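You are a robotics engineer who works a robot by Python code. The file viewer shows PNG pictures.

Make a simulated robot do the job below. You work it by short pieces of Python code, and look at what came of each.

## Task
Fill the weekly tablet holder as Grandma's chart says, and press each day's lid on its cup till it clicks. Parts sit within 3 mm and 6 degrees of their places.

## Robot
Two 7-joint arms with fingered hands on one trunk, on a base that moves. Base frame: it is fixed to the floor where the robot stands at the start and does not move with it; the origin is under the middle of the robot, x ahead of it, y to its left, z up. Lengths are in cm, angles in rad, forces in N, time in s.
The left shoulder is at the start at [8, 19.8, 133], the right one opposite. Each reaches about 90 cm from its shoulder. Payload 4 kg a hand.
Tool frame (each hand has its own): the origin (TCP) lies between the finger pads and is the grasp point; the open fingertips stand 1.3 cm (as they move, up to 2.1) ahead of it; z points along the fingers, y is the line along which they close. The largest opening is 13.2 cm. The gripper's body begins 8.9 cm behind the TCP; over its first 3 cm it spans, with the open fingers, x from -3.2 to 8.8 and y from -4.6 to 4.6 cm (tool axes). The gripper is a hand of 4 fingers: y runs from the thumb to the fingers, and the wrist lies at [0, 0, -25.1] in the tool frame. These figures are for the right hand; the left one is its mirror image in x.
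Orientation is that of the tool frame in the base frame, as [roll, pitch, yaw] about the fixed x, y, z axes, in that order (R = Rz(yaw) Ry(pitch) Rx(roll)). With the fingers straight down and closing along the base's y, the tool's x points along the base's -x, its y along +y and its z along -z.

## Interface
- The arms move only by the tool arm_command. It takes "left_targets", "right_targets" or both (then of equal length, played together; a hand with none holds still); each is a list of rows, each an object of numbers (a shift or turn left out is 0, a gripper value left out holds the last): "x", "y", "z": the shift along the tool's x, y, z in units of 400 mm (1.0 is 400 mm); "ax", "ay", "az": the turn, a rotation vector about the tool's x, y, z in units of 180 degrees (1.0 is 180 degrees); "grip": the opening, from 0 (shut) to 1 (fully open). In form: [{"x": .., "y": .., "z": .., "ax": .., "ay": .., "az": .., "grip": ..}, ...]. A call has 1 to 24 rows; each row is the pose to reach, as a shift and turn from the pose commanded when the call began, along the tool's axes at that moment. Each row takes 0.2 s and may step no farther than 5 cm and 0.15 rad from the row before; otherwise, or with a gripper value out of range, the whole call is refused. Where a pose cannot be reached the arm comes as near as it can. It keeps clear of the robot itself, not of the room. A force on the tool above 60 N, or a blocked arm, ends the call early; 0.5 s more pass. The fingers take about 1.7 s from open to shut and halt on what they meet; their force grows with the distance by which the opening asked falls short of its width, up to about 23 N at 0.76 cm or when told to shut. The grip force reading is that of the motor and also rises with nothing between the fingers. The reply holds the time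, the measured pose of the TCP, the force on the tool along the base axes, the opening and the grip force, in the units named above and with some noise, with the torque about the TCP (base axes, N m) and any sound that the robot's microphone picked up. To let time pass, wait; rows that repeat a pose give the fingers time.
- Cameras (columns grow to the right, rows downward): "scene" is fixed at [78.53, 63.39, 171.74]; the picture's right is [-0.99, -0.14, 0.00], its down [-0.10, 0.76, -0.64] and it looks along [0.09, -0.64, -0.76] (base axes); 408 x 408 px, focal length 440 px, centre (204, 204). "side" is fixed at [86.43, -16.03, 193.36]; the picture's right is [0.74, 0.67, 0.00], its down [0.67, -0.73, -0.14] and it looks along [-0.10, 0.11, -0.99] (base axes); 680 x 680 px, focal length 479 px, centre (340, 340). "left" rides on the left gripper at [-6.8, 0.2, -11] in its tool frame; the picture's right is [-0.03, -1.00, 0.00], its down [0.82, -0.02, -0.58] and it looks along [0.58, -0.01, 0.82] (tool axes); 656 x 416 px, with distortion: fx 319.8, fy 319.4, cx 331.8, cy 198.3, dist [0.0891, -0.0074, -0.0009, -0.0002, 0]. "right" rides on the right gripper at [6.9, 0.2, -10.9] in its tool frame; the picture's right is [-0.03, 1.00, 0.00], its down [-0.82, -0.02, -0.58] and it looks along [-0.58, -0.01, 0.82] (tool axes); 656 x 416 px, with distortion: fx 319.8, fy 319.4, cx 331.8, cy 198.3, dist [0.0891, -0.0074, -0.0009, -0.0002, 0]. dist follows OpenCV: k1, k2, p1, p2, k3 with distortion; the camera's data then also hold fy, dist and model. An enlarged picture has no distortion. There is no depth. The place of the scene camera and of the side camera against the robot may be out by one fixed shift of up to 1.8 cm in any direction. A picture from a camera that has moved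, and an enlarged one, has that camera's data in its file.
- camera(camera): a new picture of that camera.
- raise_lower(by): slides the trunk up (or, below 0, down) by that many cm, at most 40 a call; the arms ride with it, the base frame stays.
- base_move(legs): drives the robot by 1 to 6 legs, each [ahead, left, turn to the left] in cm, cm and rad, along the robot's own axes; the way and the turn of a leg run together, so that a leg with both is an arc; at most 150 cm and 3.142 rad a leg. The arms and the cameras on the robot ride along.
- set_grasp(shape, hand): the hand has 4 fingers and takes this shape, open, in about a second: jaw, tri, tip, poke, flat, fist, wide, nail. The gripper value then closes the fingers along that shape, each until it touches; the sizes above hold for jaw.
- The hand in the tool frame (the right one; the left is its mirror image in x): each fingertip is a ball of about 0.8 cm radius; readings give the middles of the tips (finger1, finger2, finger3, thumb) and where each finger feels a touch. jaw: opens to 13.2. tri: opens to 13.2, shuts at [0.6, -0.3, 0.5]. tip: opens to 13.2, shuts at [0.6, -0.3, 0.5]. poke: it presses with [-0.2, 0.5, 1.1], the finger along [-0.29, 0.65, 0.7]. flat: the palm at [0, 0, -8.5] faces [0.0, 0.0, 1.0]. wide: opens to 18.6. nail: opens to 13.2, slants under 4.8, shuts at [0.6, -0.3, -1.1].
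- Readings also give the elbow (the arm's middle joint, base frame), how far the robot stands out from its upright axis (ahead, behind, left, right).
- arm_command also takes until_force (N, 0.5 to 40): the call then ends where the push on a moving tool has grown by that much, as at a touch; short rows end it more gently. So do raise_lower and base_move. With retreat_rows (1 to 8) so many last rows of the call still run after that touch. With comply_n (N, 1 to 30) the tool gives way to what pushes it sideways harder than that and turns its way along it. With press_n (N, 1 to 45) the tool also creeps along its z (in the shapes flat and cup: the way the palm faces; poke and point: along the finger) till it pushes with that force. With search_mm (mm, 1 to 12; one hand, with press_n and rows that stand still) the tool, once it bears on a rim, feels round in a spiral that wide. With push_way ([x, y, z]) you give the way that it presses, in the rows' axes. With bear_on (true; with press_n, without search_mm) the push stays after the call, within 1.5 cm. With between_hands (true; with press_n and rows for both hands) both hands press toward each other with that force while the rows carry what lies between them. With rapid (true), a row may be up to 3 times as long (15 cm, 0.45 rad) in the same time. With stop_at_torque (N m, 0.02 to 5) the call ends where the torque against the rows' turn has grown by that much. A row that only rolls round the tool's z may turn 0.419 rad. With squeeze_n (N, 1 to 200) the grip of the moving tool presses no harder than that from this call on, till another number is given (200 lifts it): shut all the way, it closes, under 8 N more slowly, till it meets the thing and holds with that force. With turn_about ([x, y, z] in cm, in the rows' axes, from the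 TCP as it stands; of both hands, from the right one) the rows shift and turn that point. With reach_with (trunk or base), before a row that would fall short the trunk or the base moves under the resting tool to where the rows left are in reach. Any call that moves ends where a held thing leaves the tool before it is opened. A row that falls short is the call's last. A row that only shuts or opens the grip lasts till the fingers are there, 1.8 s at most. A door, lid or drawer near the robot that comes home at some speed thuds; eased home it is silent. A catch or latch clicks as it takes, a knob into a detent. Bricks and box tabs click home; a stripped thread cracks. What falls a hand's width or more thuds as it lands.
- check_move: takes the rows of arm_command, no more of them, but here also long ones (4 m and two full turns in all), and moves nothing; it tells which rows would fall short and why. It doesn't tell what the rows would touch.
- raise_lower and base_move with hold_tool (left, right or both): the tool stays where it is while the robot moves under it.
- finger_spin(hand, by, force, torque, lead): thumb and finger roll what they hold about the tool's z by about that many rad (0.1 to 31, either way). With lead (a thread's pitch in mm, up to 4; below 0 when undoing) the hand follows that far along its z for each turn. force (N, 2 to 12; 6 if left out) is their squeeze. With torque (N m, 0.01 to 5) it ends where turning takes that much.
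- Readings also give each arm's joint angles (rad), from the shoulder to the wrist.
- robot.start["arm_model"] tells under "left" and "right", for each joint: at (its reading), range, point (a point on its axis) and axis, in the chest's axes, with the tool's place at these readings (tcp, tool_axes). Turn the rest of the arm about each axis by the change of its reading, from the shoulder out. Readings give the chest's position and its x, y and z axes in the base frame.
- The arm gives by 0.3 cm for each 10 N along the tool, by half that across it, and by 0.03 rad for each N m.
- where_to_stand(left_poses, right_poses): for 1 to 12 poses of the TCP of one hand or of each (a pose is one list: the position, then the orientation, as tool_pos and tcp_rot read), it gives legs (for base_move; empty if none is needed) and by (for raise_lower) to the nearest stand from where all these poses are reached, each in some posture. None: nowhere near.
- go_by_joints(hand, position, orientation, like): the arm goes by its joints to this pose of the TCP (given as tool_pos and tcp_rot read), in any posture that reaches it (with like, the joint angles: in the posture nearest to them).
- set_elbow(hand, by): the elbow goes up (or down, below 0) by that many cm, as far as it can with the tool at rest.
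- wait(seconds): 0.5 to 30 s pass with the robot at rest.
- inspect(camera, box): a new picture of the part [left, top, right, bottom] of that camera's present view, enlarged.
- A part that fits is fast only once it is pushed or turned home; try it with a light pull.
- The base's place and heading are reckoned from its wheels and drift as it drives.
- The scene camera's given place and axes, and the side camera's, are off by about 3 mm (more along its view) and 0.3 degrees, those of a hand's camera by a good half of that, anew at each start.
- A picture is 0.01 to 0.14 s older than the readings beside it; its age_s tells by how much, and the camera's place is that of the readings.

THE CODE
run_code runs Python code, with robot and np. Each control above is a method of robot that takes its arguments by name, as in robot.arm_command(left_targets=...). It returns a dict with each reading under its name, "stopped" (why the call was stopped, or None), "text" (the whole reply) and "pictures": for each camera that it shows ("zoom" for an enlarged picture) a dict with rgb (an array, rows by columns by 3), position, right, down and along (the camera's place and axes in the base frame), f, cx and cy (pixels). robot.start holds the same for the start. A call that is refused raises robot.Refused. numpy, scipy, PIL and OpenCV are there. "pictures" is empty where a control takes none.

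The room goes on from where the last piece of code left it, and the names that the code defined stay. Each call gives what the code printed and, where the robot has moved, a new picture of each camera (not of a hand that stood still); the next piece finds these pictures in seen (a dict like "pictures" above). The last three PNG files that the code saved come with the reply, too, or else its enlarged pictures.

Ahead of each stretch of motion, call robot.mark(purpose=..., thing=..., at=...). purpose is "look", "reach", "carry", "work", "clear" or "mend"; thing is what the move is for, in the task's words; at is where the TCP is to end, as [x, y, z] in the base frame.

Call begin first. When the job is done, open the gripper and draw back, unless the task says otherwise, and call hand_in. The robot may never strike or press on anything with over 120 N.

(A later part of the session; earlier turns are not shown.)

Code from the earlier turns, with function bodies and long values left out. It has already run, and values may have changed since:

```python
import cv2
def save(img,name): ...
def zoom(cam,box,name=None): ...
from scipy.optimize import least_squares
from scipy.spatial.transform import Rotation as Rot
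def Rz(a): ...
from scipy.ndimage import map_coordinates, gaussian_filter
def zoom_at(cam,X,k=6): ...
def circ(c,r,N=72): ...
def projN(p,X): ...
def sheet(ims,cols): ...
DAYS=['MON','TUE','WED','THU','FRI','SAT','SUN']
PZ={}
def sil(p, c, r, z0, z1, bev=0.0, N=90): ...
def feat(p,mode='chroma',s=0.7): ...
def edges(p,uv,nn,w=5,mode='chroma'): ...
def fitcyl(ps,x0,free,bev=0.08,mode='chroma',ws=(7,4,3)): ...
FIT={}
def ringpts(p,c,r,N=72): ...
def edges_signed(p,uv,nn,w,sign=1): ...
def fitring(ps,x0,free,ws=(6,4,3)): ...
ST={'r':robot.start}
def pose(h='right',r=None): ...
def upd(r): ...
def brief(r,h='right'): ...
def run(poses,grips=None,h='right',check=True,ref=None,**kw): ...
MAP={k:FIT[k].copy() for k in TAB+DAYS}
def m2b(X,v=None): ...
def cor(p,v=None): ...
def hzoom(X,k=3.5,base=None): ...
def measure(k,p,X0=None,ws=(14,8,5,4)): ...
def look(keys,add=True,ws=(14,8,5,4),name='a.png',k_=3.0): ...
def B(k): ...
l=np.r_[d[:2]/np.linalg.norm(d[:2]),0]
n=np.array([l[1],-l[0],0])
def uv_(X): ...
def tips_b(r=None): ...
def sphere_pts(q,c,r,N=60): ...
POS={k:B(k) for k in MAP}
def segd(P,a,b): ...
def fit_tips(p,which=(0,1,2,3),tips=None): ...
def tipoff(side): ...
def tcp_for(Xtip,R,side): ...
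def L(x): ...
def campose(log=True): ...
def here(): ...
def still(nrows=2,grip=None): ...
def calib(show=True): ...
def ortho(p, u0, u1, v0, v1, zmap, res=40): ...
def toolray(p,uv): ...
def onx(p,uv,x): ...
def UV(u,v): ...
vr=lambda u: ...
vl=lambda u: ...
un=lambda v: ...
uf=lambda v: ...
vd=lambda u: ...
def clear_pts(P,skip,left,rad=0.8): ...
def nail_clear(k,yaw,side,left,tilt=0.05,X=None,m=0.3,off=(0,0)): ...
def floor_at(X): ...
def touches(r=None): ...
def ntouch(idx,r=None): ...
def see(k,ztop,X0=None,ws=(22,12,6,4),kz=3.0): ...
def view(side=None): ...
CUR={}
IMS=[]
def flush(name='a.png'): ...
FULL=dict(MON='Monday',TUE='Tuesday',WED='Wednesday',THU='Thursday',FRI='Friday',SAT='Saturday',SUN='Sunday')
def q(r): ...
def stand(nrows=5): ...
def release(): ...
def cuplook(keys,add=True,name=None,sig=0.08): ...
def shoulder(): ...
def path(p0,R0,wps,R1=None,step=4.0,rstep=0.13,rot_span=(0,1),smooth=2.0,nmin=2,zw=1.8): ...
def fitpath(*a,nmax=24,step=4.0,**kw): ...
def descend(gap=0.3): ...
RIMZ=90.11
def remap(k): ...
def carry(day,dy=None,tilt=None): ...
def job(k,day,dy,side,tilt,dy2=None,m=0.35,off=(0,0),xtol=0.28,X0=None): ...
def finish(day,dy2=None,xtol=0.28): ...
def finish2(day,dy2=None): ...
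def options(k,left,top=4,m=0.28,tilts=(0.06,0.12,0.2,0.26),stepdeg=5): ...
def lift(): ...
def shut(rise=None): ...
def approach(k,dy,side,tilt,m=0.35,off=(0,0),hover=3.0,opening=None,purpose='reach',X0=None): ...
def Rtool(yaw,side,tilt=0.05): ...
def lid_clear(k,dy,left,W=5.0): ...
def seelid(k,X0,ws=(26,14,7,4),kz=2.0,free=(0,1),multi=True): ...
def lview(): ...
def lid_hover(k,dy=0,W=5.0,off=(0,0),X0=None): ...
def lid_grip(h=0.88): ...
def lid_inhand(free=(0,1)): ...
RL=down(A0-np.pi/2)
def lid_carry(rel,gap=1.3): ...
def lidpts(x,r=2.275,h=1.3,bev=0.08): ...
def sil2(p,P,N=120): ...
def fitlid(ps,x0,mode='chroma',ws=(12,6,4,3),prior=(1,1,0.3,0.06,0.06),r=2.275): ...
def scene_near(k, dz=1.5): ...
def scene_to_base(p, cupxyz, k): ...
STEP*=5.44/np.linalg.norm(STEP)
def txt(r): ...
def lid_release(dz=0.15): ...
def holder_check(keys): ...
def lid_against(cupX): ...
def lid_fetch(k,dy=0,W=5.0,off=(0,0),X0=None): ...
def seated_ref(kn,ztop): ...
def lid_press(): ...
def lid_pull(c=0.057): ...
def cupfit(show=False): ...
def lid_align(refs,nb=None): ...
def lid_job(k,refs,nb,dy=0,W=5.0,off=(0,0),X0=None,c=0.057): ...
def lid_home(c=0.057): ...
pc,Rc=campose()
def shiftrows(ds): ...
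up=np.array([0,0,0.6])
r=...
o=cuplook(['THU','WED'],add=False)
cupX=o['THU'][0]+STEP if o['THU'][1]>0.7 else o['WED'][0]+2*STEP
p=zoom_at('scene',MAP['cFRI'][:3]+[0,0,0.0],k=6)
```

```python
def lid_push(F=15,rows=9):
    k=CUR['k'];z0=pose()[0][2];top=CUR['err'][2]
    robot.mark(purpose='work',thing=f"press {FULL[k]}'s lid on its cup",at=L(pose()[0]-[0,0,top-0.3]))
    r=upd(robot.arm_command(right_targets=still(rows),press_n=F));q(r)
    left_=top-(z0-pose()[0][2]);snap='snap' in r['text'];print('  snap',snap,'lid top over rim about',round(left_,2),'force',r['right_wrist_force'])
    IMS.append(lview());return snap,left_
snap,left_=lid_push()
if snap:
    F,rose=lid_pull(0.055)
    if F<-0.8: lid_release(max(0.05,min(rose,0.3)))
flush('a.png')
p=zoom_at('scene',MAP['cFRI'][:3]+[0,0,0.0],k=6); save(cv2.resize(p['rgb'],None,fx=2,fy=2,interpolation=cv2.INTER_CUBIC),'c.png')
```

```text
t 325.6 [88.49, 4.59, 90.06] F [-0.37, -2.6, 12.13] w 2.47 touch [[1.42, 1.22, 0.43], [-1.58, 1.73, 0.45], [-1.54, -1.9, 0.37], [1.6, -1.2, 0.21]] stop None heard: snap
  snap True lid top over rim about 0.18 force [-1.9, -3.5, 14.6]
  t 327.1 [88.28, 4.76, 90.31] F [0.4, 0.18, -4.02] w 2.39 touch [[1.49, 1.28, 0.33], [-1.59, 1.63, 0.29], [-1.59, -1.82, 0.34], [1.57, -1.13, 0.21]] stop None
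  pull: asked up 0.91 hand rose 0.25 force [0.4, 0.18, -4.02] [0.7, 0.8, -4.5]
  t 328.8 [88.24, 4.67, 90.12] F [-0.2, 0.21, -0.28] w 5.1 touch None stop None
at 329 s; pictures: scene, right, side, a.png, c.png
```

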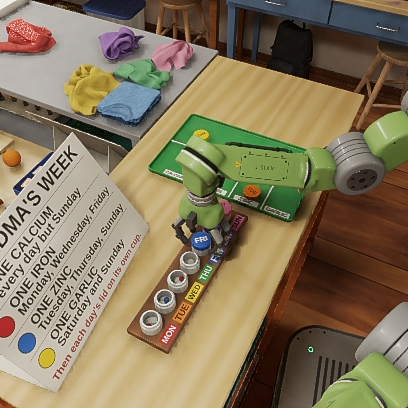

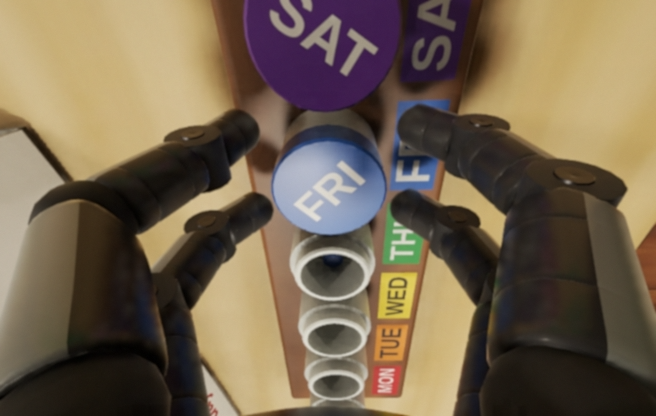

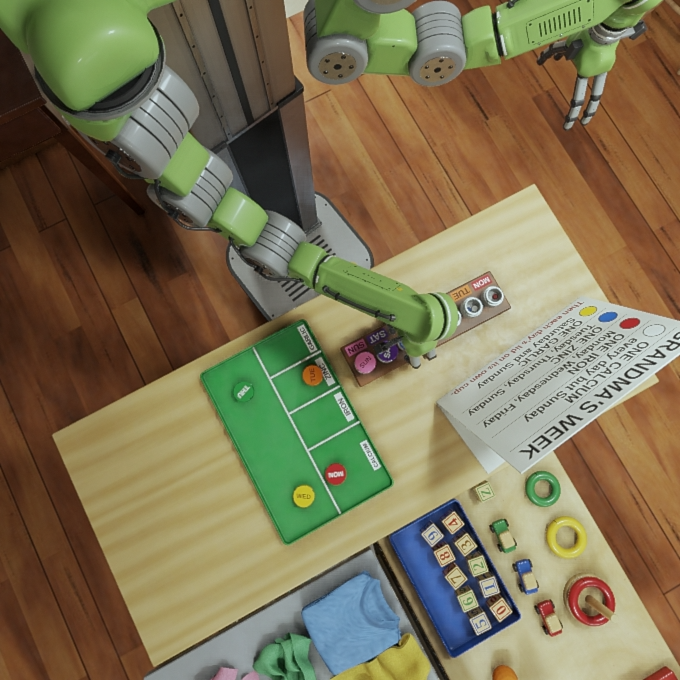

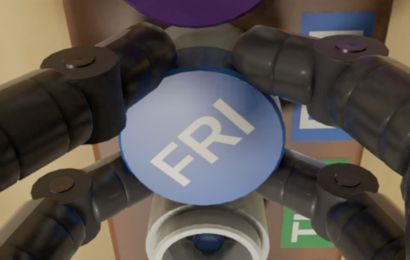

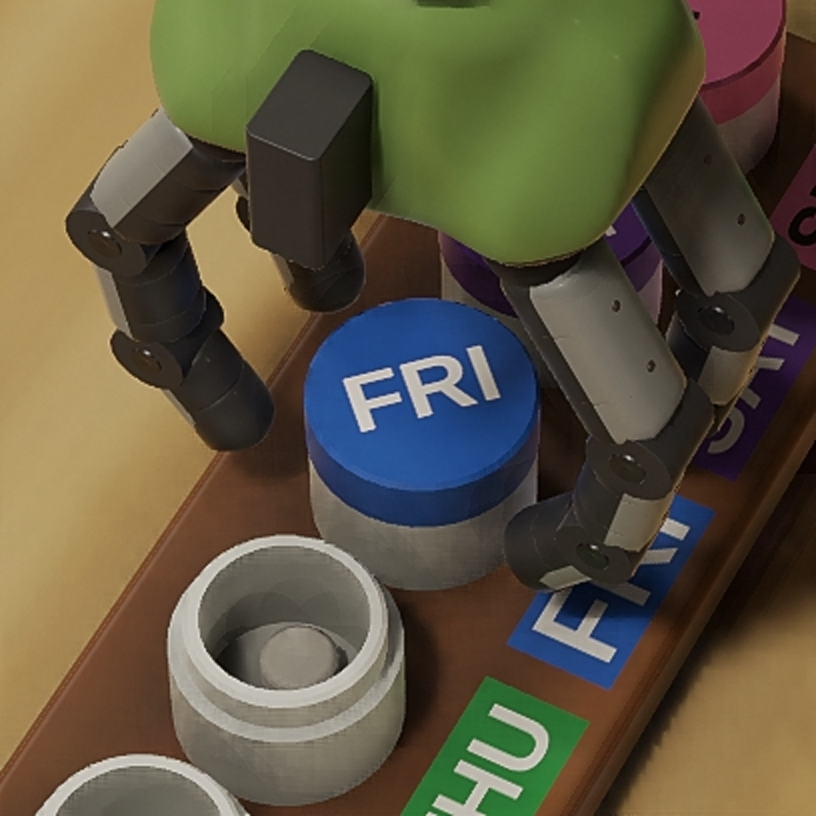

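```python
def lid_enter(refs,nb):
    k=CUR['k'];e=CUR['err'];pc,Rc=campose();drop=max(e[2]-1.3-0.2,0)
    robot.mark(purpose='carry',thing=f"{FULL[k]}'s lid onto its cup",at=L(pc-[e[0],e[1],e[2]-0.8]))
    r=run([(pc-[e[0]*a,e[1]*a,drop*b],Rc) for a,b in ((0.8,0.4),(1,0.85),(1,1))],ref=(pc,Rc));q(r)
    a=lid_align(refs,nb)
    if a is None or a[1]<0.6: return False
    e=CUR['err'];pc,Rc=campose();g=0.85 if np.linalg.norm(e[:2])>0.04 else 0.0
    z0=pose()[0][2];drop=e[2]-0.85
    r=run([(pc-[e[0]*g,e[1]*g,drop*b],Rc) for b in (0.08,0.3,0.55,0.8,1)],ref=(pc,Rc),until_force=3.5);q(r)
    top=e[2]-(z0-pose()[0][2]);print('  entered to',round(top,2));CUR['err']=np.r_[0,0,top]
    return top<1.12 or not r['stopped']
def lid_pull(c=0.052):
    r=ST['r'];F=r['right_wrist_force'][2];z0=pose()[0][2];up=c*(F+1.5)
    r=upd(robot.arm_command(right_targets=[dict(x=0.,y=0.,z=-up*a/40) for a in (0.5,0.9,1,1,1)]));q(r)
    F=r.get('right_mean force',r['right_wrist_force'])[2]
    if F>-0.8:
        r=upd(robot.arm_command(right_targets=[dict(x=0.,y=0.,z=-c*(F+2.2)/40)]*3));q(r);F=r.get('right_mean force',r['right_wrist_force'])[2]
    print('  pull: hand rose',round(pose()[0][2]-z0,2),'force',F);return F,pose()[0][2]-z0
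def lid_job(k,refs,nb,dy=0,W=5.0,off=(0,0),X0=None,c=0.052):
    if not lid_fetch(k,dy,W,off,X0): return False
    a=lid_align(refs,nb)
    if a is None or a[1]<0.6 or np.linalg.norm(a[0][:2])>0.55 or not 1.6<a[0][2]<3.0: print('STOP at align');return False
    if not lid_enter(refs,nb): print('STOP at entry');return False
    return lid_home(c)
def lid_home(c):
    snap,left_=lid_push()
    if not snap: print('STOP no snap');return False
    F,rose=lid_pull(c)
    if F>-0.8: print('STOP at pull');return False
    lid_release(0.1);return True
ok=lid_job('THU',['TUE','MON'],'FRI');flush('a.png')
p=zoom_at('scene',MAP['cTHU'][:3]+[0,0,0.5],k=4); save(cv2.resize(p['rgb'],None,fx=1.5,fy=1.5,interpolation=cv2.INTER_CUBIC),'c.png')
```

```text
THU
  t 332.7 [69.12, -27.89, 89.65] F [0.1, 0.3, 0.6] w 5.09 touch None stop None
  seen THU [ 69.05 -28.06  86.81] off [-0.04 -0.17] score 0.47
  holder THU scene [-0.05  0.03] 0.18 side [-0.05  0.03] 0.1
  t 334.2 [68.95, -28.07, 86.94] F [0.1, 0.7, 0.0] w 5.09 touch None stop None
  t 336.1 [68.96, -28.06, 86.93] F [-0.08, 0.11, 0.6] w 2.59 touch [[1.54, 1.43, 0.42], [-1.48, 1.77, 0.49], [-1.6, -1.68, 0.53], [1.55, -1.2, 0.21]] stop None
  squeeze 23.0 [[1.87, 1.74, 0.47], [-1.84, 2.1, 0.39], [-1.8, -2.07, 0.51], [2.05, -1.51, 0.28]]
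  lid top in tool z 0.21
  lid by the fingers [-0.2   0.07]
  t 341.3 [90.21, 9.8, 92.28] F [0.1, -0.2, -0.3] w 2.51 touch [[1.56, 1.4, 0.43], [-1.65, 1.82, 0.44], [-1.61, -1.76, 0.37], [1.6, -1.34, 0.38]] stop None
  squeeze 23.3 [[1.87, 1.74, 0.47], [-1.84, 2.1, 0.39], [-1.79, -2.05, 0.4], [1.9, -1.51, 0.37]] rows 20
  cup TUE [93.89 20.3  90.05] off [-0.18  0.   -0.22] score 1.0
  cup MON [95.76 25.49 90.02] off [-0.15  0.09 -0.24] score 1.0
  seated lid FRI [88.33  4.88 90.54] score 0.54
  cup by references [array([90.18, 10.03, 90.05]), array([90.2 , 10.1 , 90.02]), array([90.18, 10.  , 90.04])]
  lid against the cup (u,v) [0.09 0.02] top over rim 2.17 tilt [-1.1  -1.06] score 0.7 in hand [-0.14 -0.02  0.18]
  t 342.4 [90.14, 9.79, 91.63] F [0.0, 0.3, -1.1] w 2.51 touch [[1.44, 1.43, 0.37], [-1.53, 1.87, 0.48], [-1.65, -1.83, 0.48], [1.61, -1.33, 0.43]] stop None
  cup TUE [93.91 20.28 90.13] off [-0.15 -0.01 -0.14] score 1.0
  cup MON [95.79 25.46 90.11] off [-0.12  0.07 -0.15] score 1.0
  seated lid FRI [88.34  4.87 90.61] score 0.5
  cup by references [array([90.2 , 10.01, 90.13]), array([90.23, 10.08, 90.11]), array([90.19,  9.99, 90.12])]
  lid against the cup (u,v) [ 0.07 -0.01] top over rim 1.53 tilt [-0.58 -0.77] score 0.76 in hand [-0.12 -0.02  0.13]
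  t 343.9 [90.14, 9.85, 90.95] F [0.6, -0.2, -0.1] w 2.42 touch [[1.52, 1.43, 0.44], [-1.56, 1.72, 0.48], [-1.56, -1.82, 0.43], [1.61, -1.27, 0.42]] stop None
  entered to 0.85
  t 345.9 [90.2, 9.83, 90.21] F [-3.26, -1.62, 11.85] w 2.61 touch [[1.5, 1.38, 0.3], [-1.48, 1.78, 0.35], [-1.59, -1.66, 0.27], [1.65, -1.18, 0.27]] stop None heard: snap
  snap True lid top over rim about 0.11 force [-5.2, -3.1, 14.6]
  t 347.0 [90.2, 9.98, 90.49] F [-1.58, 0.75, -0.58] w 2.61 touch [[1.49, 1.38, 0.38], [-1.57, 1.69, 0.36], [-1.57, -1.77, 0.44], [1.67, -1.18, 0.36]] stop None
  t 347.7 [90.2, 9.96, 90.5] F [-0.99, 1.55, -3.01] w 2.61 touch [[1.51, 1.23, 0.38], [-1.63, 1.75, 0.41], [-1.5, -1.79, 0.35], [1.74, -1.16, 0.33]] stop None
  pull: hand rose 0.29 force -3.01
  t 349.4 [90.15, 9.74, 90.46] F [0.27, -0.14, 0.1] w 5.08 touch None stop None
at 349 s; pictures: scene, right, side, a.png, c.png
```

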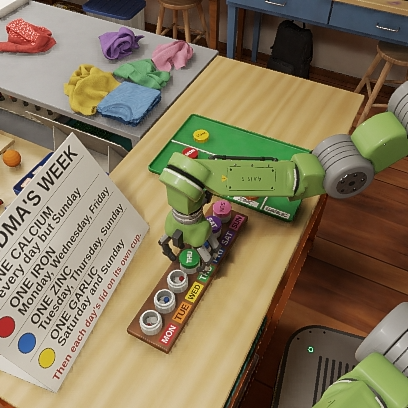

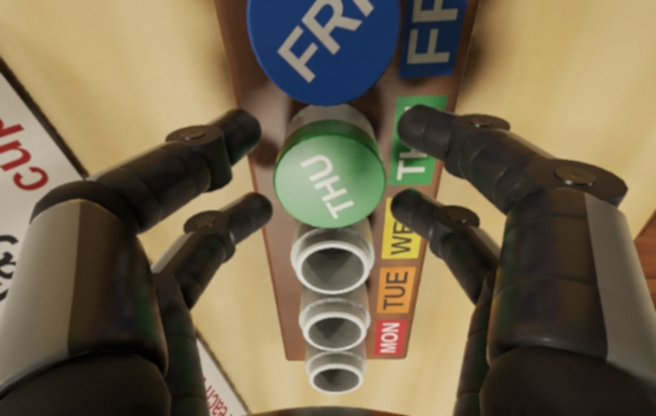

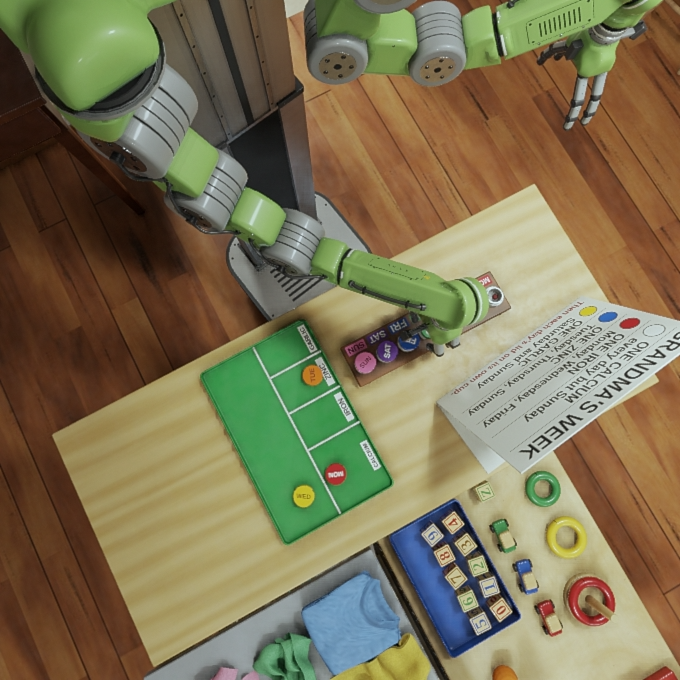

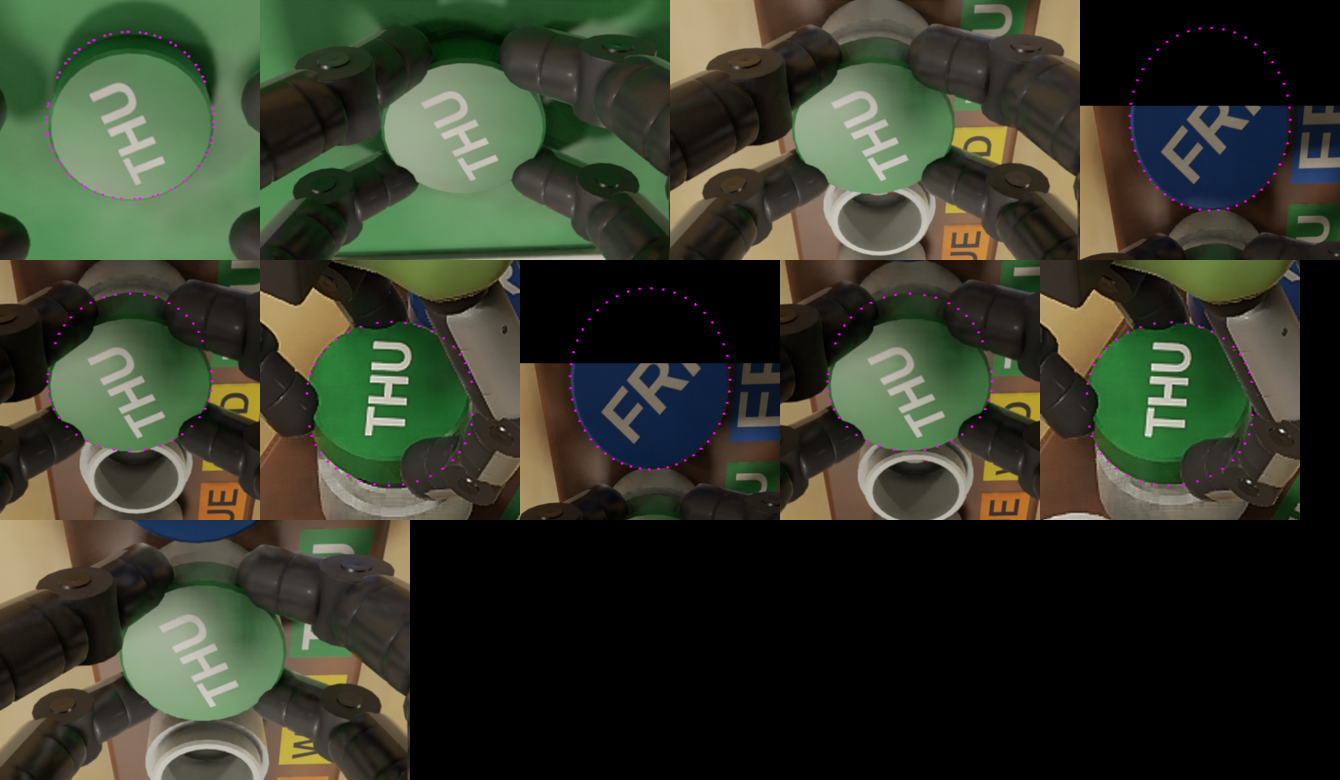

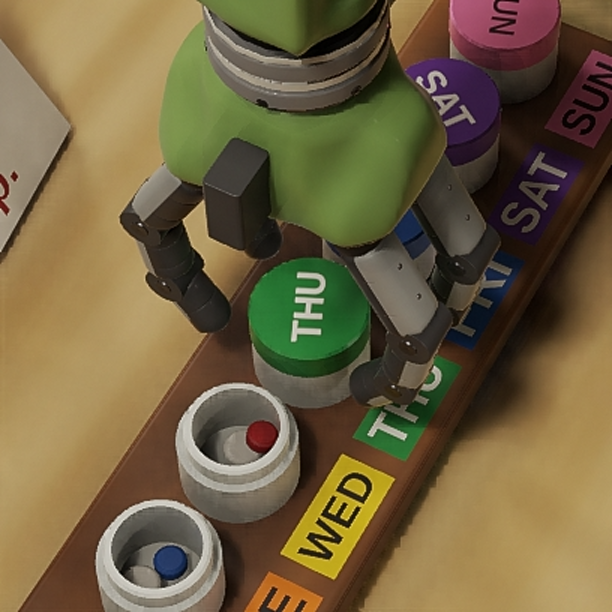

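```python
p0,R0_=here()
robot.mark(purpose='clear',thing="Thursday's lid",at=L(p0+[0,0,4.3]-l*1.0))
r=run([(p0+[0,0,z]-l*a,RL) for z,a in ((0.8,0),(2.2,0),(3.6,0.4),(4.3,1.0))],ref=(p0,R0_));q(r)
robot.mark(purpose='reach',thing="Wednesday's lid",at=L(POS['WED']))
r=upd(robot.raise_lower(by=-7,hold_tool='right'));q(r);print(r['chest position'],r['right_elbow'],r['left_tool_pos'])
ok=lid_job('WED',['MON'],'THU',X0=POS['WED']+[-0.1,0.2,0],c=0.058);flush('a.png')
p=zoom_at('scene',MAP['cWED'][:3]+[0,0,0.5],k=4); save(cv2.resize(p['rgb'],None,fx=1.5,fy=1.5,interpolation=cv2.INTER_CUBIC),'c.png')
```

```text
t 350.7 [89.71, 8.86, 94.92] F [-0.6, -0.3, -0.2] w 5.06 touch None stop None
  t 353.2 [89.82, 8.88, 94.82] F [-1.0, 0.5, 0.9] w 5.06 touch None stop None
[40.07, 13.97, 134.96] [61.84, -1.11, 110.74] [77.41, 60.63, 100.92]
WED
  t 357.7 [94.22, -35.35, 89.8] F [-0.1, 0.5, 0.7] w 5.06 touch None stop None
  seen WED [ 94.26 -35.13  86.81] off [-0.01  0.03] score 0.8
  holder WED scene [-0.01  0.01] 0.15 side [-0.01  0.01] 0.09
  t 359.2 [94.28, -35.26, 86.99] F [0.7, 0.6, 1.4] w 5.06 touch [None, None, [-1.81, -3.23, 1.42], None] stop None
  t 361.2 [94.25, -35.23, 86.95] F [0.24, -0.02, 0.65] w 2.7 touch [[1.5, 1.49, 0.37], [-1.51, 1.45, 0.33], [-1.64, -1.6, 0.35], [1.67, -1.58, 0.4]] stop None
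  squeeze 23.3 [[1.81, 1.78, 0.41], [-1.82, 1.83, 0.4], [-1.84, -1.88, 0.42], [1.98, -1.89, 0.38]]
  lid top in tool z 0.15
  lid by the fingers [-0.01 -0.04]
  t 366.8 [92.12, 15.16, 92.15] F [0.4, 0.5, 0.3] w 2.68 touch [[1.53, 1.49, 0.32], [-1.46, 1.43, 0.34], [-1.63, -1.61, 0.37], [1.67, -1.57, 0.35]] stop None
  squeeze 23.4 [[1.81, 1.78, 0.41], [-1.82, 1.83, 0.4], [-1.84, -1.88, 0.42], [1.98, -1.89, 0.38]] rows 22
  cup MON [95.88 25.25 90.17] off [-0.03 -0.15 -0.09] score 1.0
  seated lid THU [90.29  9.84 90.66] score 0.54
  cup by references [array([92.17, 14.98, 90.17]), array([92.14, 14.96, 90.17])]
  lid against the cup (u,v) [0.09 0.02] top over rim 2.2 tilt [-0.04  4.32] score 0.76 in hand [ 0.13 -0.14 -0.08]
  t 367.9 [92.08, 15.17, 91.34] F [0.6, -0.5, 0.6] w 2.67 touch [[1.49, 1.45, 0.33], [-1.52, 1.47, 0.25], [-1.64, -1.58, 0.34], [1.6, -1.61, 0.27]] stop None
  cup MON [95.77 25.4  90.05] off [-0.14  0.01 -0.22] score 1.0
  seated lid THU [90.17  9.97 90.59] score 0.53
  cup by references [array([92.06, 15.13, 90.05]), array([92.02, 15.09, 90.05])]
  lid against the cup (u,v) [0.03 0.04] top over rim 1.62 tilt [0.24 2.69] score 0.75 in hand [ 0.12 -0.11 -0.16]
  t 369.4 [92.01, 15.2, 90.62] F [0.5, -0.4, -0.1] w 2.67 touch [[1.57, 1.47, 0.27], [-1.47, 1.48, 0.29], [-1.62, -1.65, 0.32], [1.69, -1.68, 0.27]] stop None
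  entered to 0.9
  t 371.7 [92.11, 15.12, 90.1] F [-2.58, -3.82, 12.82] w 2.71 touch [[1.44, 1.49, 0.28], [-1.56, 1.43, 0.34], [-1.47, -1.53, 0.36], [1.62, -1.48, 0.27]] stop None heard: snap
  snap True lid top over rim about 0.38 force [-4.1, -5.1, 16.4]
  t 373.2 [92.05, 15.23, 90.45] F [0.19, -0.28, -4.85] w 2.7 touch [[1.47, 1.54, 0.28], [-1.53, 1.45, 0.3], [-1.54, -1.56, 0.47], [1.64, -1.46, 0.32]] stop None
  pull: hand rose 0.35 force -4.85
  t 375.0 [91.92, 15.04, 90.48] F [-0.06, -0.05, -0.1] w 5.09 touch None stop None
at 375 s; pictures: scene, right, left, side, a.png, c.png
```

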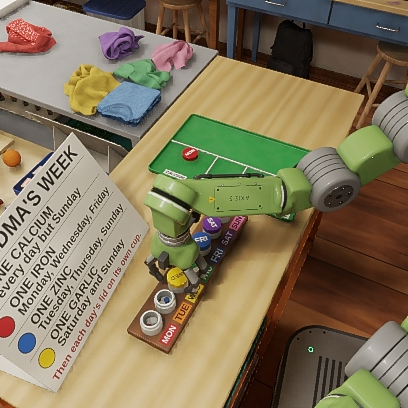

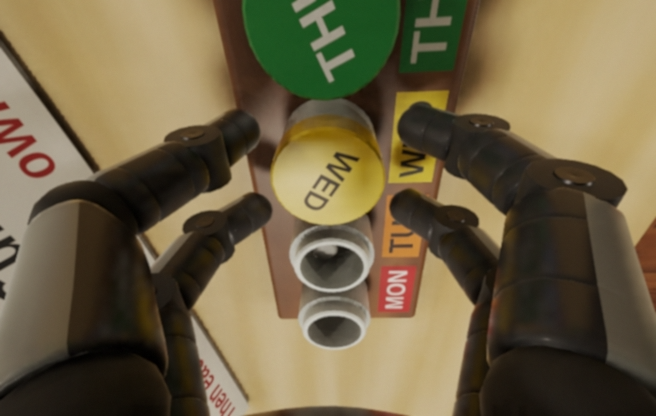

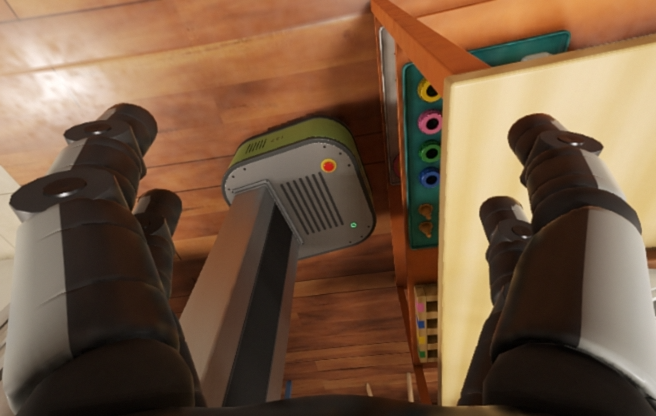

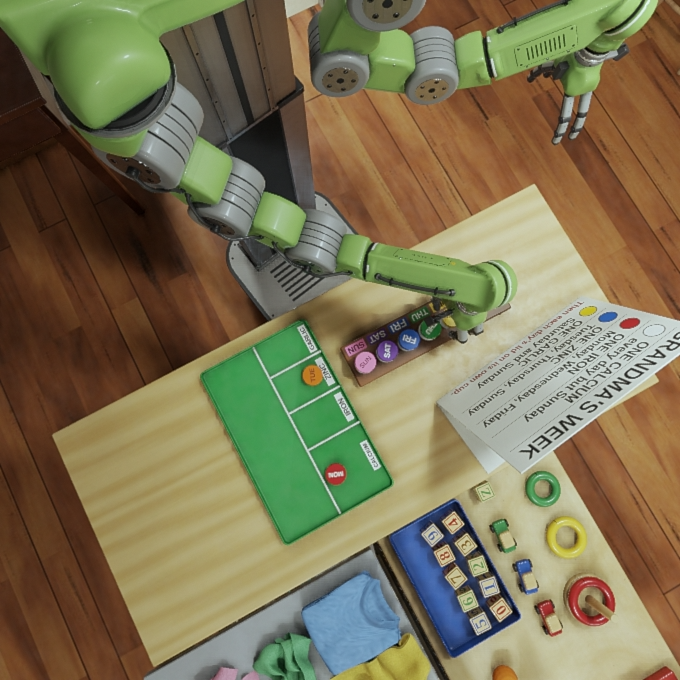

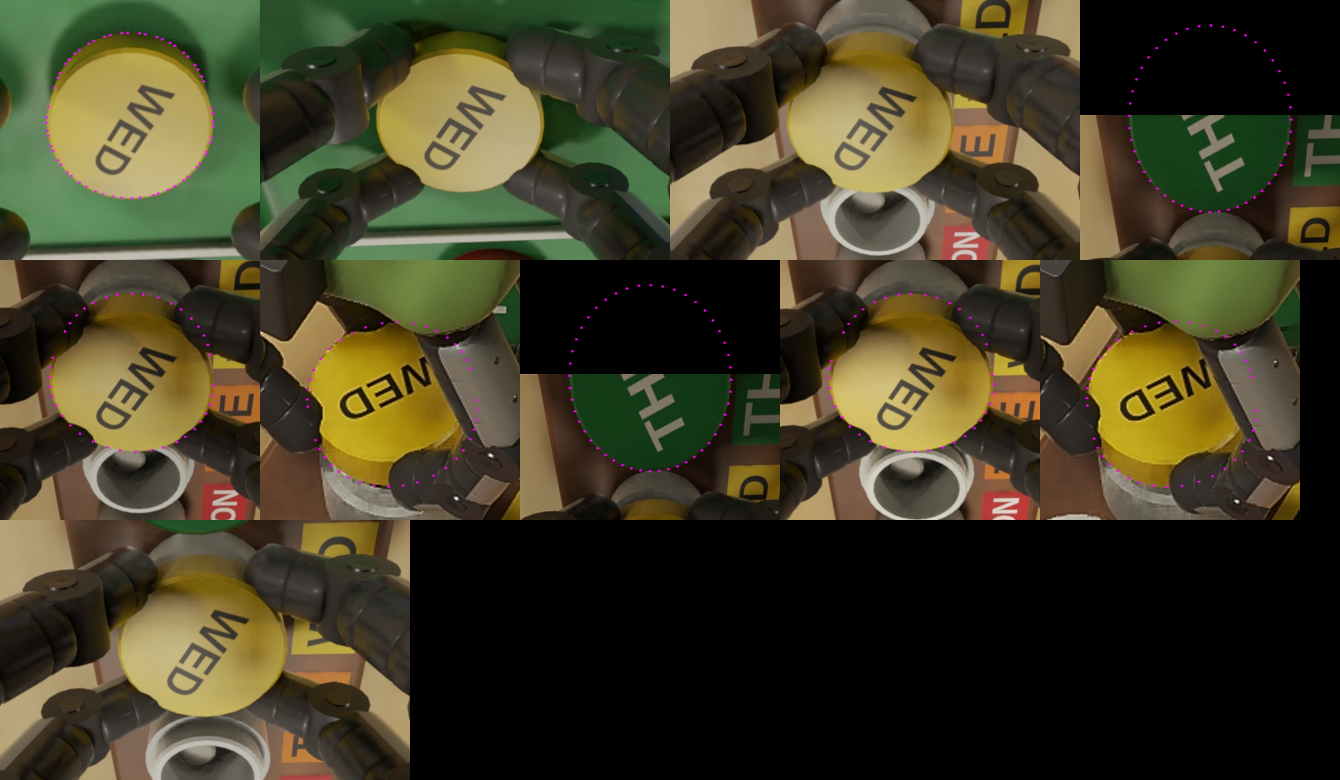

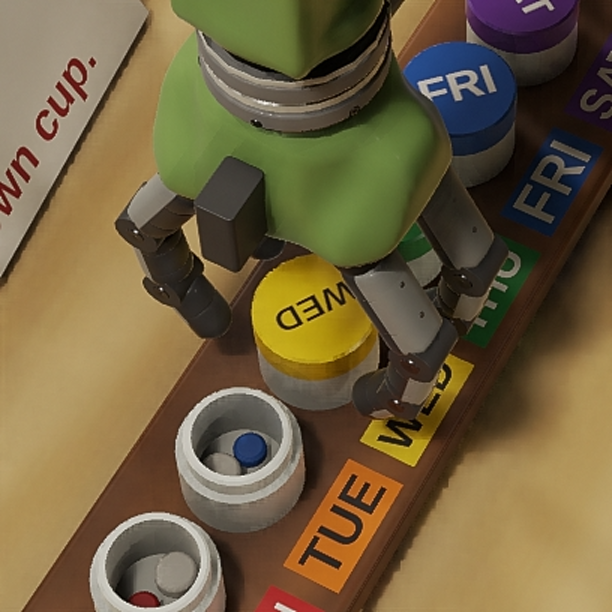

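```python
print(ST['r']['chest position'],ST['r']['trunk travel left (down, up)'])
def fitlid(ps,x0,mode='chroma',ws=(12,6,4,3),prior=(1,1,0.3,0.03,0.03),r=2.275):
    x=np.r_[x0[:3],0,0].astype(float);xi=x.copy()
    def samp(f,uv): return np.stack([map_coordinates(f[...,i],[uv[:,1],uv[:,0]],order=1,mode='nearest') for i in range(3)],1)
    def hue(c): c=c-c.mean(1,keepdims=True);return c/(np.linalg.norm(c,axis=1,keepdims=True)+1e-6),np.linalg.norm(c,axis=1)
    ref=np.median(samp(feat(ps[0],'rgb'),projN(ps[0],circ(x[:3],1.85,36))-0.5),0);href=hue(ref[None])[0][0]
    for w in ws:
        E=[]
        for p in ps:
            uv,nn,_=sil2(p,lidpts(x,r));e,g=edges(p,uv,nn,w,mode)
            ci=samp(feat(p,'rgb'),e-nn*3);h,s=hue(ci);ok=(h@href>0.85)&(s/(ci.mean(1)+10)>0.15)
            E.append((e,np.clip(g/np.percentile(g,60),0,1)*ok))
        def f_(y):
            o=[(y-xi)/np.array(prior)]
            for p,(e,g) in zip(ps,E):
                uv,nn,_=sil2(p,lidpts(y,r));o.append(((uv-e)*nn).sum(1)*g)
            return np.concatenate(o)
        o=least_squares(f_,x,loss='cauchy',f_scale=0.7,x_scale=[.05,.05,.05,.01,.01]);x=o.x
    used=np.concatenate([g for e,g in E])>0.3
    print('   edges used',[int((g>0.3).sum()) for e,g in E])
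    return x,np.mean(np.abs(o.fun[5:][used])<1.2)
if lid_fetch('MON',0,X0=POS['MON']+[-0.25,0.15,0]): a=lid_align(['TUE'],None)
flush('a.png')
p=zoom_at('scene',MAP['cMON'][:3]+[0,0,1.0],k=5); save(cv2.resize(p['rgb'],None,fx=1.5,fy=1.5,interpolation=cv2.INTER_CUBIC),'c.png')
```

```text
[40.18, 13.96, 135.45] [-76.0, 8.0]
MON
  t 379.1 [96.17, -27.06, 89.72] F [-0.1, 1.0, -0.1] w 5.07 touch None stop None
  seen MON [ 96.25 -27.25  86.81] off [ 0.13 -0.17] score 0.98
  holder MON scene [-0.08  0.05] 0.14 side [-0.08  0.06] 0.08
  t 380.7 [96.26, -27.19, 86.89] F [0.1, 0.6, 0.0] w 5.07 touch None stop None
  t 382.8 [96.24, -27.2, 86.89] F [-0.09, 0.01, 0.33] w 2.75 touch [[1.63, 1.45, 0.46], [-1.62, 1.66, 0.42], [-1.56, -1.77, 0.46], [1.62, -1.65, 0.49]] stop None
  squeeze 20.0 [[1.78, 1.85, 0.43], [-1.75, 2.06, 0.35], [-1.84, -2.13, 0.38], [1.99, -1.93, 0.44]]
  lid top in tool z 0.27
  lid by the fingers [-0.1  -0.04]
  t 388.8 [95.66, 25.31, 92.07] F [-1.0, 0.3, 0.0] w 2.66 touch [[1.53, 1.47, 0.24], [-1.63, 1.59, 0.3], [-1.61, -1.83, 0.43], [1.59, -1.32, 0.45]] stop None
  squeeze 23.1 [[1.79, 1.69, 0.37], [-1.86, 1.89, 0.4], [-1.84, -2.13, 0.38], [1.96, -1.66, 0.34]] rows 24
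  cup TUE [93.92 20.06 90.09] off [-0.14 -0.23 -0.17] score 0.58
  no reference cup
at 389 s; pictures: scene, right, side, a.png, c.png
```

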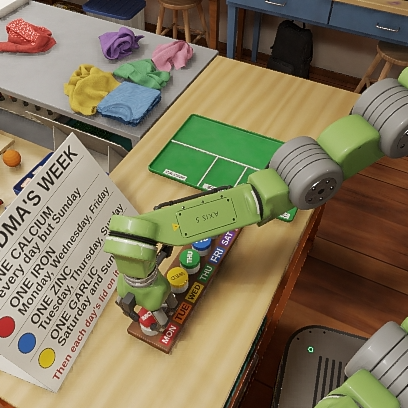

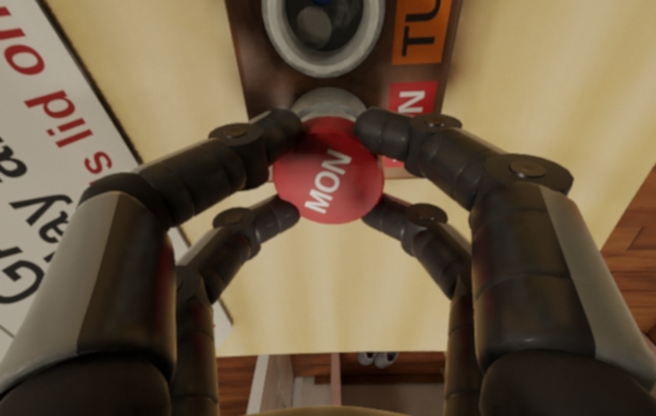

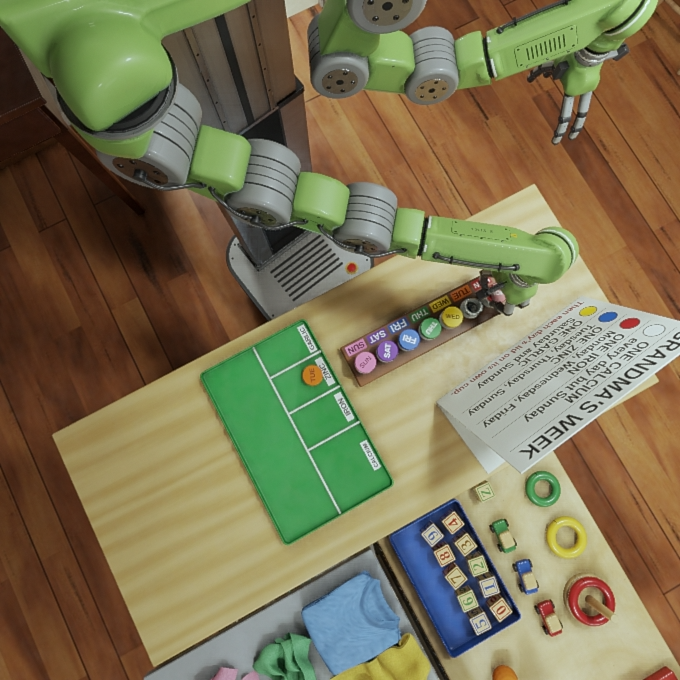

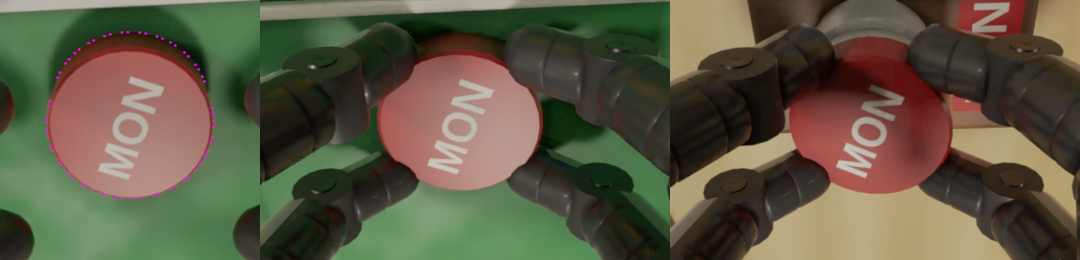

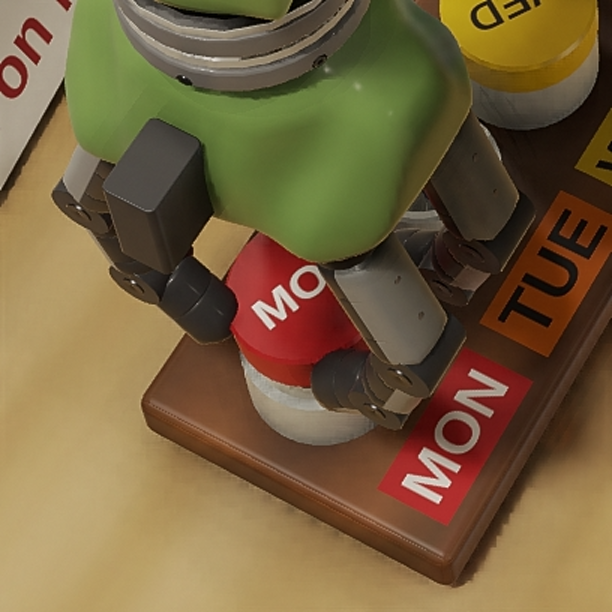

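```python
def lid_align(refs,nb=None,thr=0.5):
    k=CUR['k'];i=DAYS.index(k);o=cuplook(refs,add=False,name=True) if refs else {}
    c=[(v[0]+(i-DAYS.index(a))*STEP,1.0/abs(i-DAYS.index(a))) for a,v in o.items() if v[1]>thr]
    zr=np.mean([a[0][2] for a in c]) if c else None
    if nb:
        X,sc=seated_ref(nb,(zr or RIMZ)+0.4)
        if sc>0.4:
            zn=X[2]-0.5;c.append((np.r_[X[:2],zn if zr is None else zr]+(i-DAYS.index(nb))*STEP,0.6))
    if not c: print('  no reference cup');return None
    print('  cup by references',[a[0] for a in c])
    cupX=sum(a*w for a,w in c)/sum(w for a,w in c)
    return lid_against(cupX)
a=lid_align(['TUE'],None);flush('a.png')
```

```text
cup TUE [93.92 20.06 90.1 ] off [-0.14 -0.23 -0.16] score 0.58
  cup by references [array([95.77, 25.18, 90.1 ])]
   edges used [93, 52]
  lid against the cup (u,v) [0.05 0.06] top over rim 2.1 tilt [-4.05  7.5 ] score 0.74 in hand [-0.03 -0.15 -0.07]
at 389 s; pictures: a.png
```

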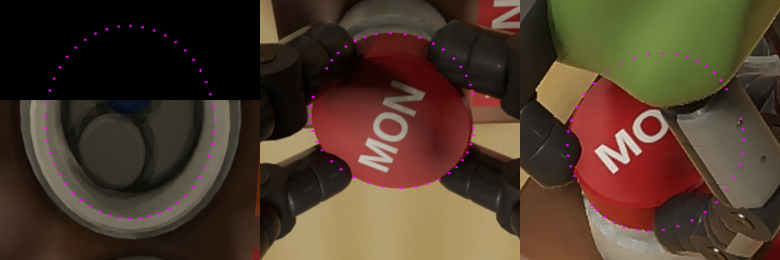

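```python
p=zoom('right',[246,100,416,240]);g=lambda a:(255*(a/255.)**0.6).astype(np.uint8);save(g(p['rgb']),'a.png');PH=cor(p)
p=zoom_at('scene',MAP['cMON'][:3]+[0,0,1.0],k=6);save(cv2.resize(g(p['rgb'][100:340,80:320]),None,fx=3,fy=3,interpolation=cv2.INTER_CUBIC),'b.png')
p=zoom_at('side',MAP['cMON'][:3]+[0,0,1.0],k=6);save(cv2.resize(g(p['rgb'][190:490,190:490]),None,fx=2.4,fy=2.4,interpolation=cv2.INTER_CUBIC),'c.png')
```

```text
at 389 s; pictures: a.png, b.png, c.png
```

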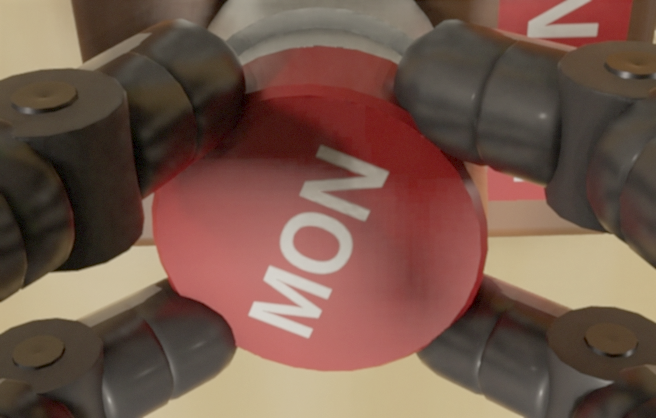

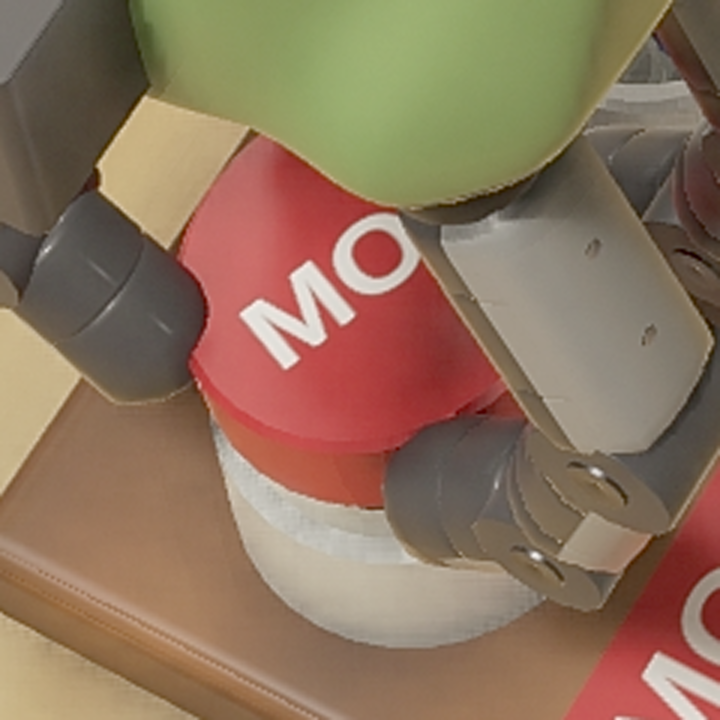

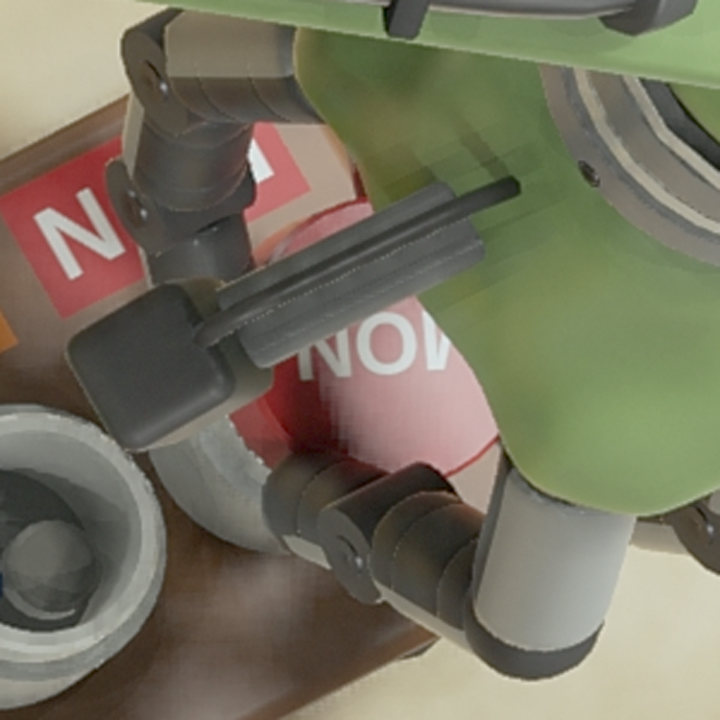

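```python
TEX={}
def lid_texture(k):
    p=PZ[k][0];c=FIT[k][:3].copy();x,e=fitcyl([p],[c[0],c[1],85.8,2.275,1.3],[0,1],ws=(4,3));c=x[:3]
    gx=np.arange(-1.9,1.91,0.03);U,V=np.meshgrid(gx,gx);m=np.hypot(U,V)<1.9;P=np.stack([U[m],V[m],0*U[m]],1)
    uv=projN(p,P+c)-0.5;f=textfeat(p,k);return P,map_coordinates(f,[uv[:,1],uv[:,0]],order=1)
def textfeat(p,k,s=0.8):
    a=p['rgb'].astype(float);ch=a[...,1]/(a[...,0]+8) if k=='MON' else a[...,0]
    return gaussian_filter(ch,s)
def fit_text(k,p,x0,yaw0=None):
    if k not in TEX: TEX[k]=lid_texture(k)
    P,T=TEX[k];Bm=np.c_[np.ones(len(P)),P[:,0],P[:,1],P[:,0]**2,P[:,1]**2,P[:,0]*P[:,1]];Bp=np.linalg.pinv(Bm)
    def nz(v): v=v-Bm@(Bp@v);return v/np.linalg.norm(v)
    Tn=nz(T)
    def res(y,f):
        Rt=Rot.from_rotvec(n*y[3]+l*y[4]).as_matrix()@Rz(y[5]);uv=projN(p,P@Rt.T+y[:3])-0.5
        return nz(map_coordinates(f,[uv[:,1],uv[:,0]],order=1,mode='nearest'))-Tn
    f=textfeat(p,k,6);best=min((np.sum(res(np.r_[x0,0,0,a],f)**2),a) for a in np.radians(np.arange(-180,180,4)));y=np.r_[x0,0,0,best[1]]
    for s in (6,3,1.8):
        f=textfeat(p,k,s);fr=[0,1,5] if s==6 else range(6);fr=list(fr)
        def g(v): z=y.copy();z[fr]=v;return res(z,f)
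        o=least_squares(g,y[fr],x_scale=np.array([.05,.05,.05,.01,.01,.01])[fr],diff_step=None);y[fr]=o.x
    return y,1-np.sum(o.fun**2)/2
pc,Rc=campose();X0=pc+Rc@np.array([-0.03,-0.15,-0.05])
y,cc=fit_text('MON',PH,X0);print('centre',y[:3],'in hand',Rc.T@(y[:3]-pc),'tilt',np.degrees(y[3:5]),'yaw',np.degrees(y[5]),'corr',cc)
print('hand tilt',np.degrees(Rot.from_matrix(Rc@RL.T).as_rotvec())@np.c_[n,l])
im=g_=(255*(PH['rgb']/255.)**0.6).astype(np.uint8) if 'rgb' in PH else None
for yy,col in ((y,(0,255,0)),(np.r_[y[:3],0,0,0],(255,255,0))):
    Rt=Rot.from_rotvec(n*yy[3]+l*yy[4]).as_matrix()
    for P in (circ([0,0,-0.08],2.275,90),circ([0,0,-1.3],2.275,90)):
        for a in projN(PH,P@Rt.T+yy[:3])-0.5: cv2.circle(im,(int(round(a[0])),int(round(a[1]))),1,col,-1)
save(cv2.resize(im,None,fx=1.5,fy=1.5),'a.png')
```

```text
centre [95.89 25.31 91.97] in hand [-0.13 -0.16  0.15] tilt [0.56 6.84] yaw -2.3242638942743796 corr 0.9656945692350838
hand tilt [-0.14  0.21]
at 389 s; pictures: a.png
```

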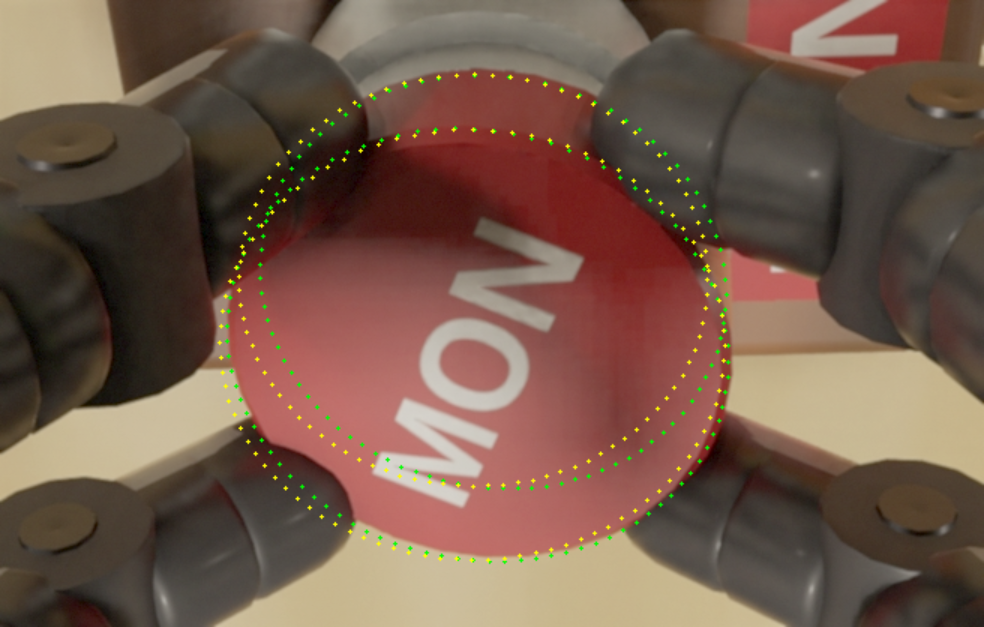

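```python
def down_tool(): return pose()[1].T@np.array([0,0,-1.])
def vrow(dz,**kw): d=down_tool()*dz/40;return dict(x=float(d[0]),y=float(d[1]),z=float(d[2]),**kw)
def lid_push(F=15,rows=9):
    k=CUR['k'];z0=pose()[0][2];top=CUR['err'][2]
    robot.mark(purpose='work',thing=f"press {FULL[k]}'s lid on its cup",at=L(pose()[0]-[0,0,top-0.3]))
    r=upd(robot.arm_command(right_targets=still(rows),press_n=F,push_way=[float(a) for a in down_tool()]));q(r)
    left_=top-(z0-pose()[0][2]);snap='snap' in r['text'];print('  snap',snap,'lid top over rim about',round(left_,2),'force',r['right_wrist_force'])
    IMS.append(lview());return snap,left_
def lid_pull(c=0.052):
    r=ST['r'];F=min(r['right_wrist_force'][2],15);z0=pose()[0][2];up=c*(F+1.0)
    r=upd(robot.arm_command(right_targets=[vrow(-up*a) for a in (0.5,0.9,1,1,1)]));q(r)
    F=r.get('right_mean force',r['right_wrist_force'])[2]
    if F>-0.8:
        r=upd(robot.arm_command(right_targets=[vrow(-c*(F+1.8))]*3));q(r);F=r.get('right_mean force',r['right_wrist_force'])[2]
    print('  pull: hand rose',round(pose()[0][2]-z0,2),'force',F);return F,pose()[0][2]-z0
e=CUR['err'];pc,Rc=campose();cupX=np.array([95.77,25.18,90.1]);top=cupX+np.array([e[0],e[1],2.02])
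Rfix=Rot.from_rotvec(n*np.radians(1.5)-l*np.radians(7.2))
goal=cupX+[0,0,1.3+0.3]
robot.mark(purpose='carry',thing="Monday's lid onto its cup",at=L(pc+goal-top))
ps=[]
for a,b in ((0.4,0.1),(0.8,0.4),(1,0.8),(1,1)):
    Ra=Rot.from_rotvec(Rfix.as_rotvec()*a).as_matrix();t_=top+(goal-top)*np.array([a,a,b]);ps.append((t_+Ra@(pc-top),Ra@Rc))
r=run(ps,ref=(pc,Rc));q(r)
CUR['rel']=np.array([-0.08,-0.15]);CUR['ztop']=0.12
a=lid_align(['TUE'],None)
PH=cor(zoom('right',[246,100,416,240]));pc,Rc=campose()
y,cc=fit_text('MON',PH,pc+Rc@np.array([-0.1,-0.15,0.1]));print('by text: centre',y[:3],'tilt',np.degrees(y[3:5]),cc)
flush('a.png')
```

```text
t 390.1 [95.53, 25.26, 91.6] F [0.2, 0.7, -0.2] w 2.67 touch [[1.51, 1.43, 0.24], [-1.69, 1.64, 0.43], [-1.6, -1.72, 0.52], [1.62, -1.48, 0.41]] stop None
  cup TUE [93.83 20.03 90.34] off [-0.24 -0.26  0.07] score 0.14
  no reference cup
by text: centre [95.75 25.41 91.39] tilt [ 3.1  -1.52] 0.9201824340578403
at 390 s; pictures: scene, right, side, a.png
```

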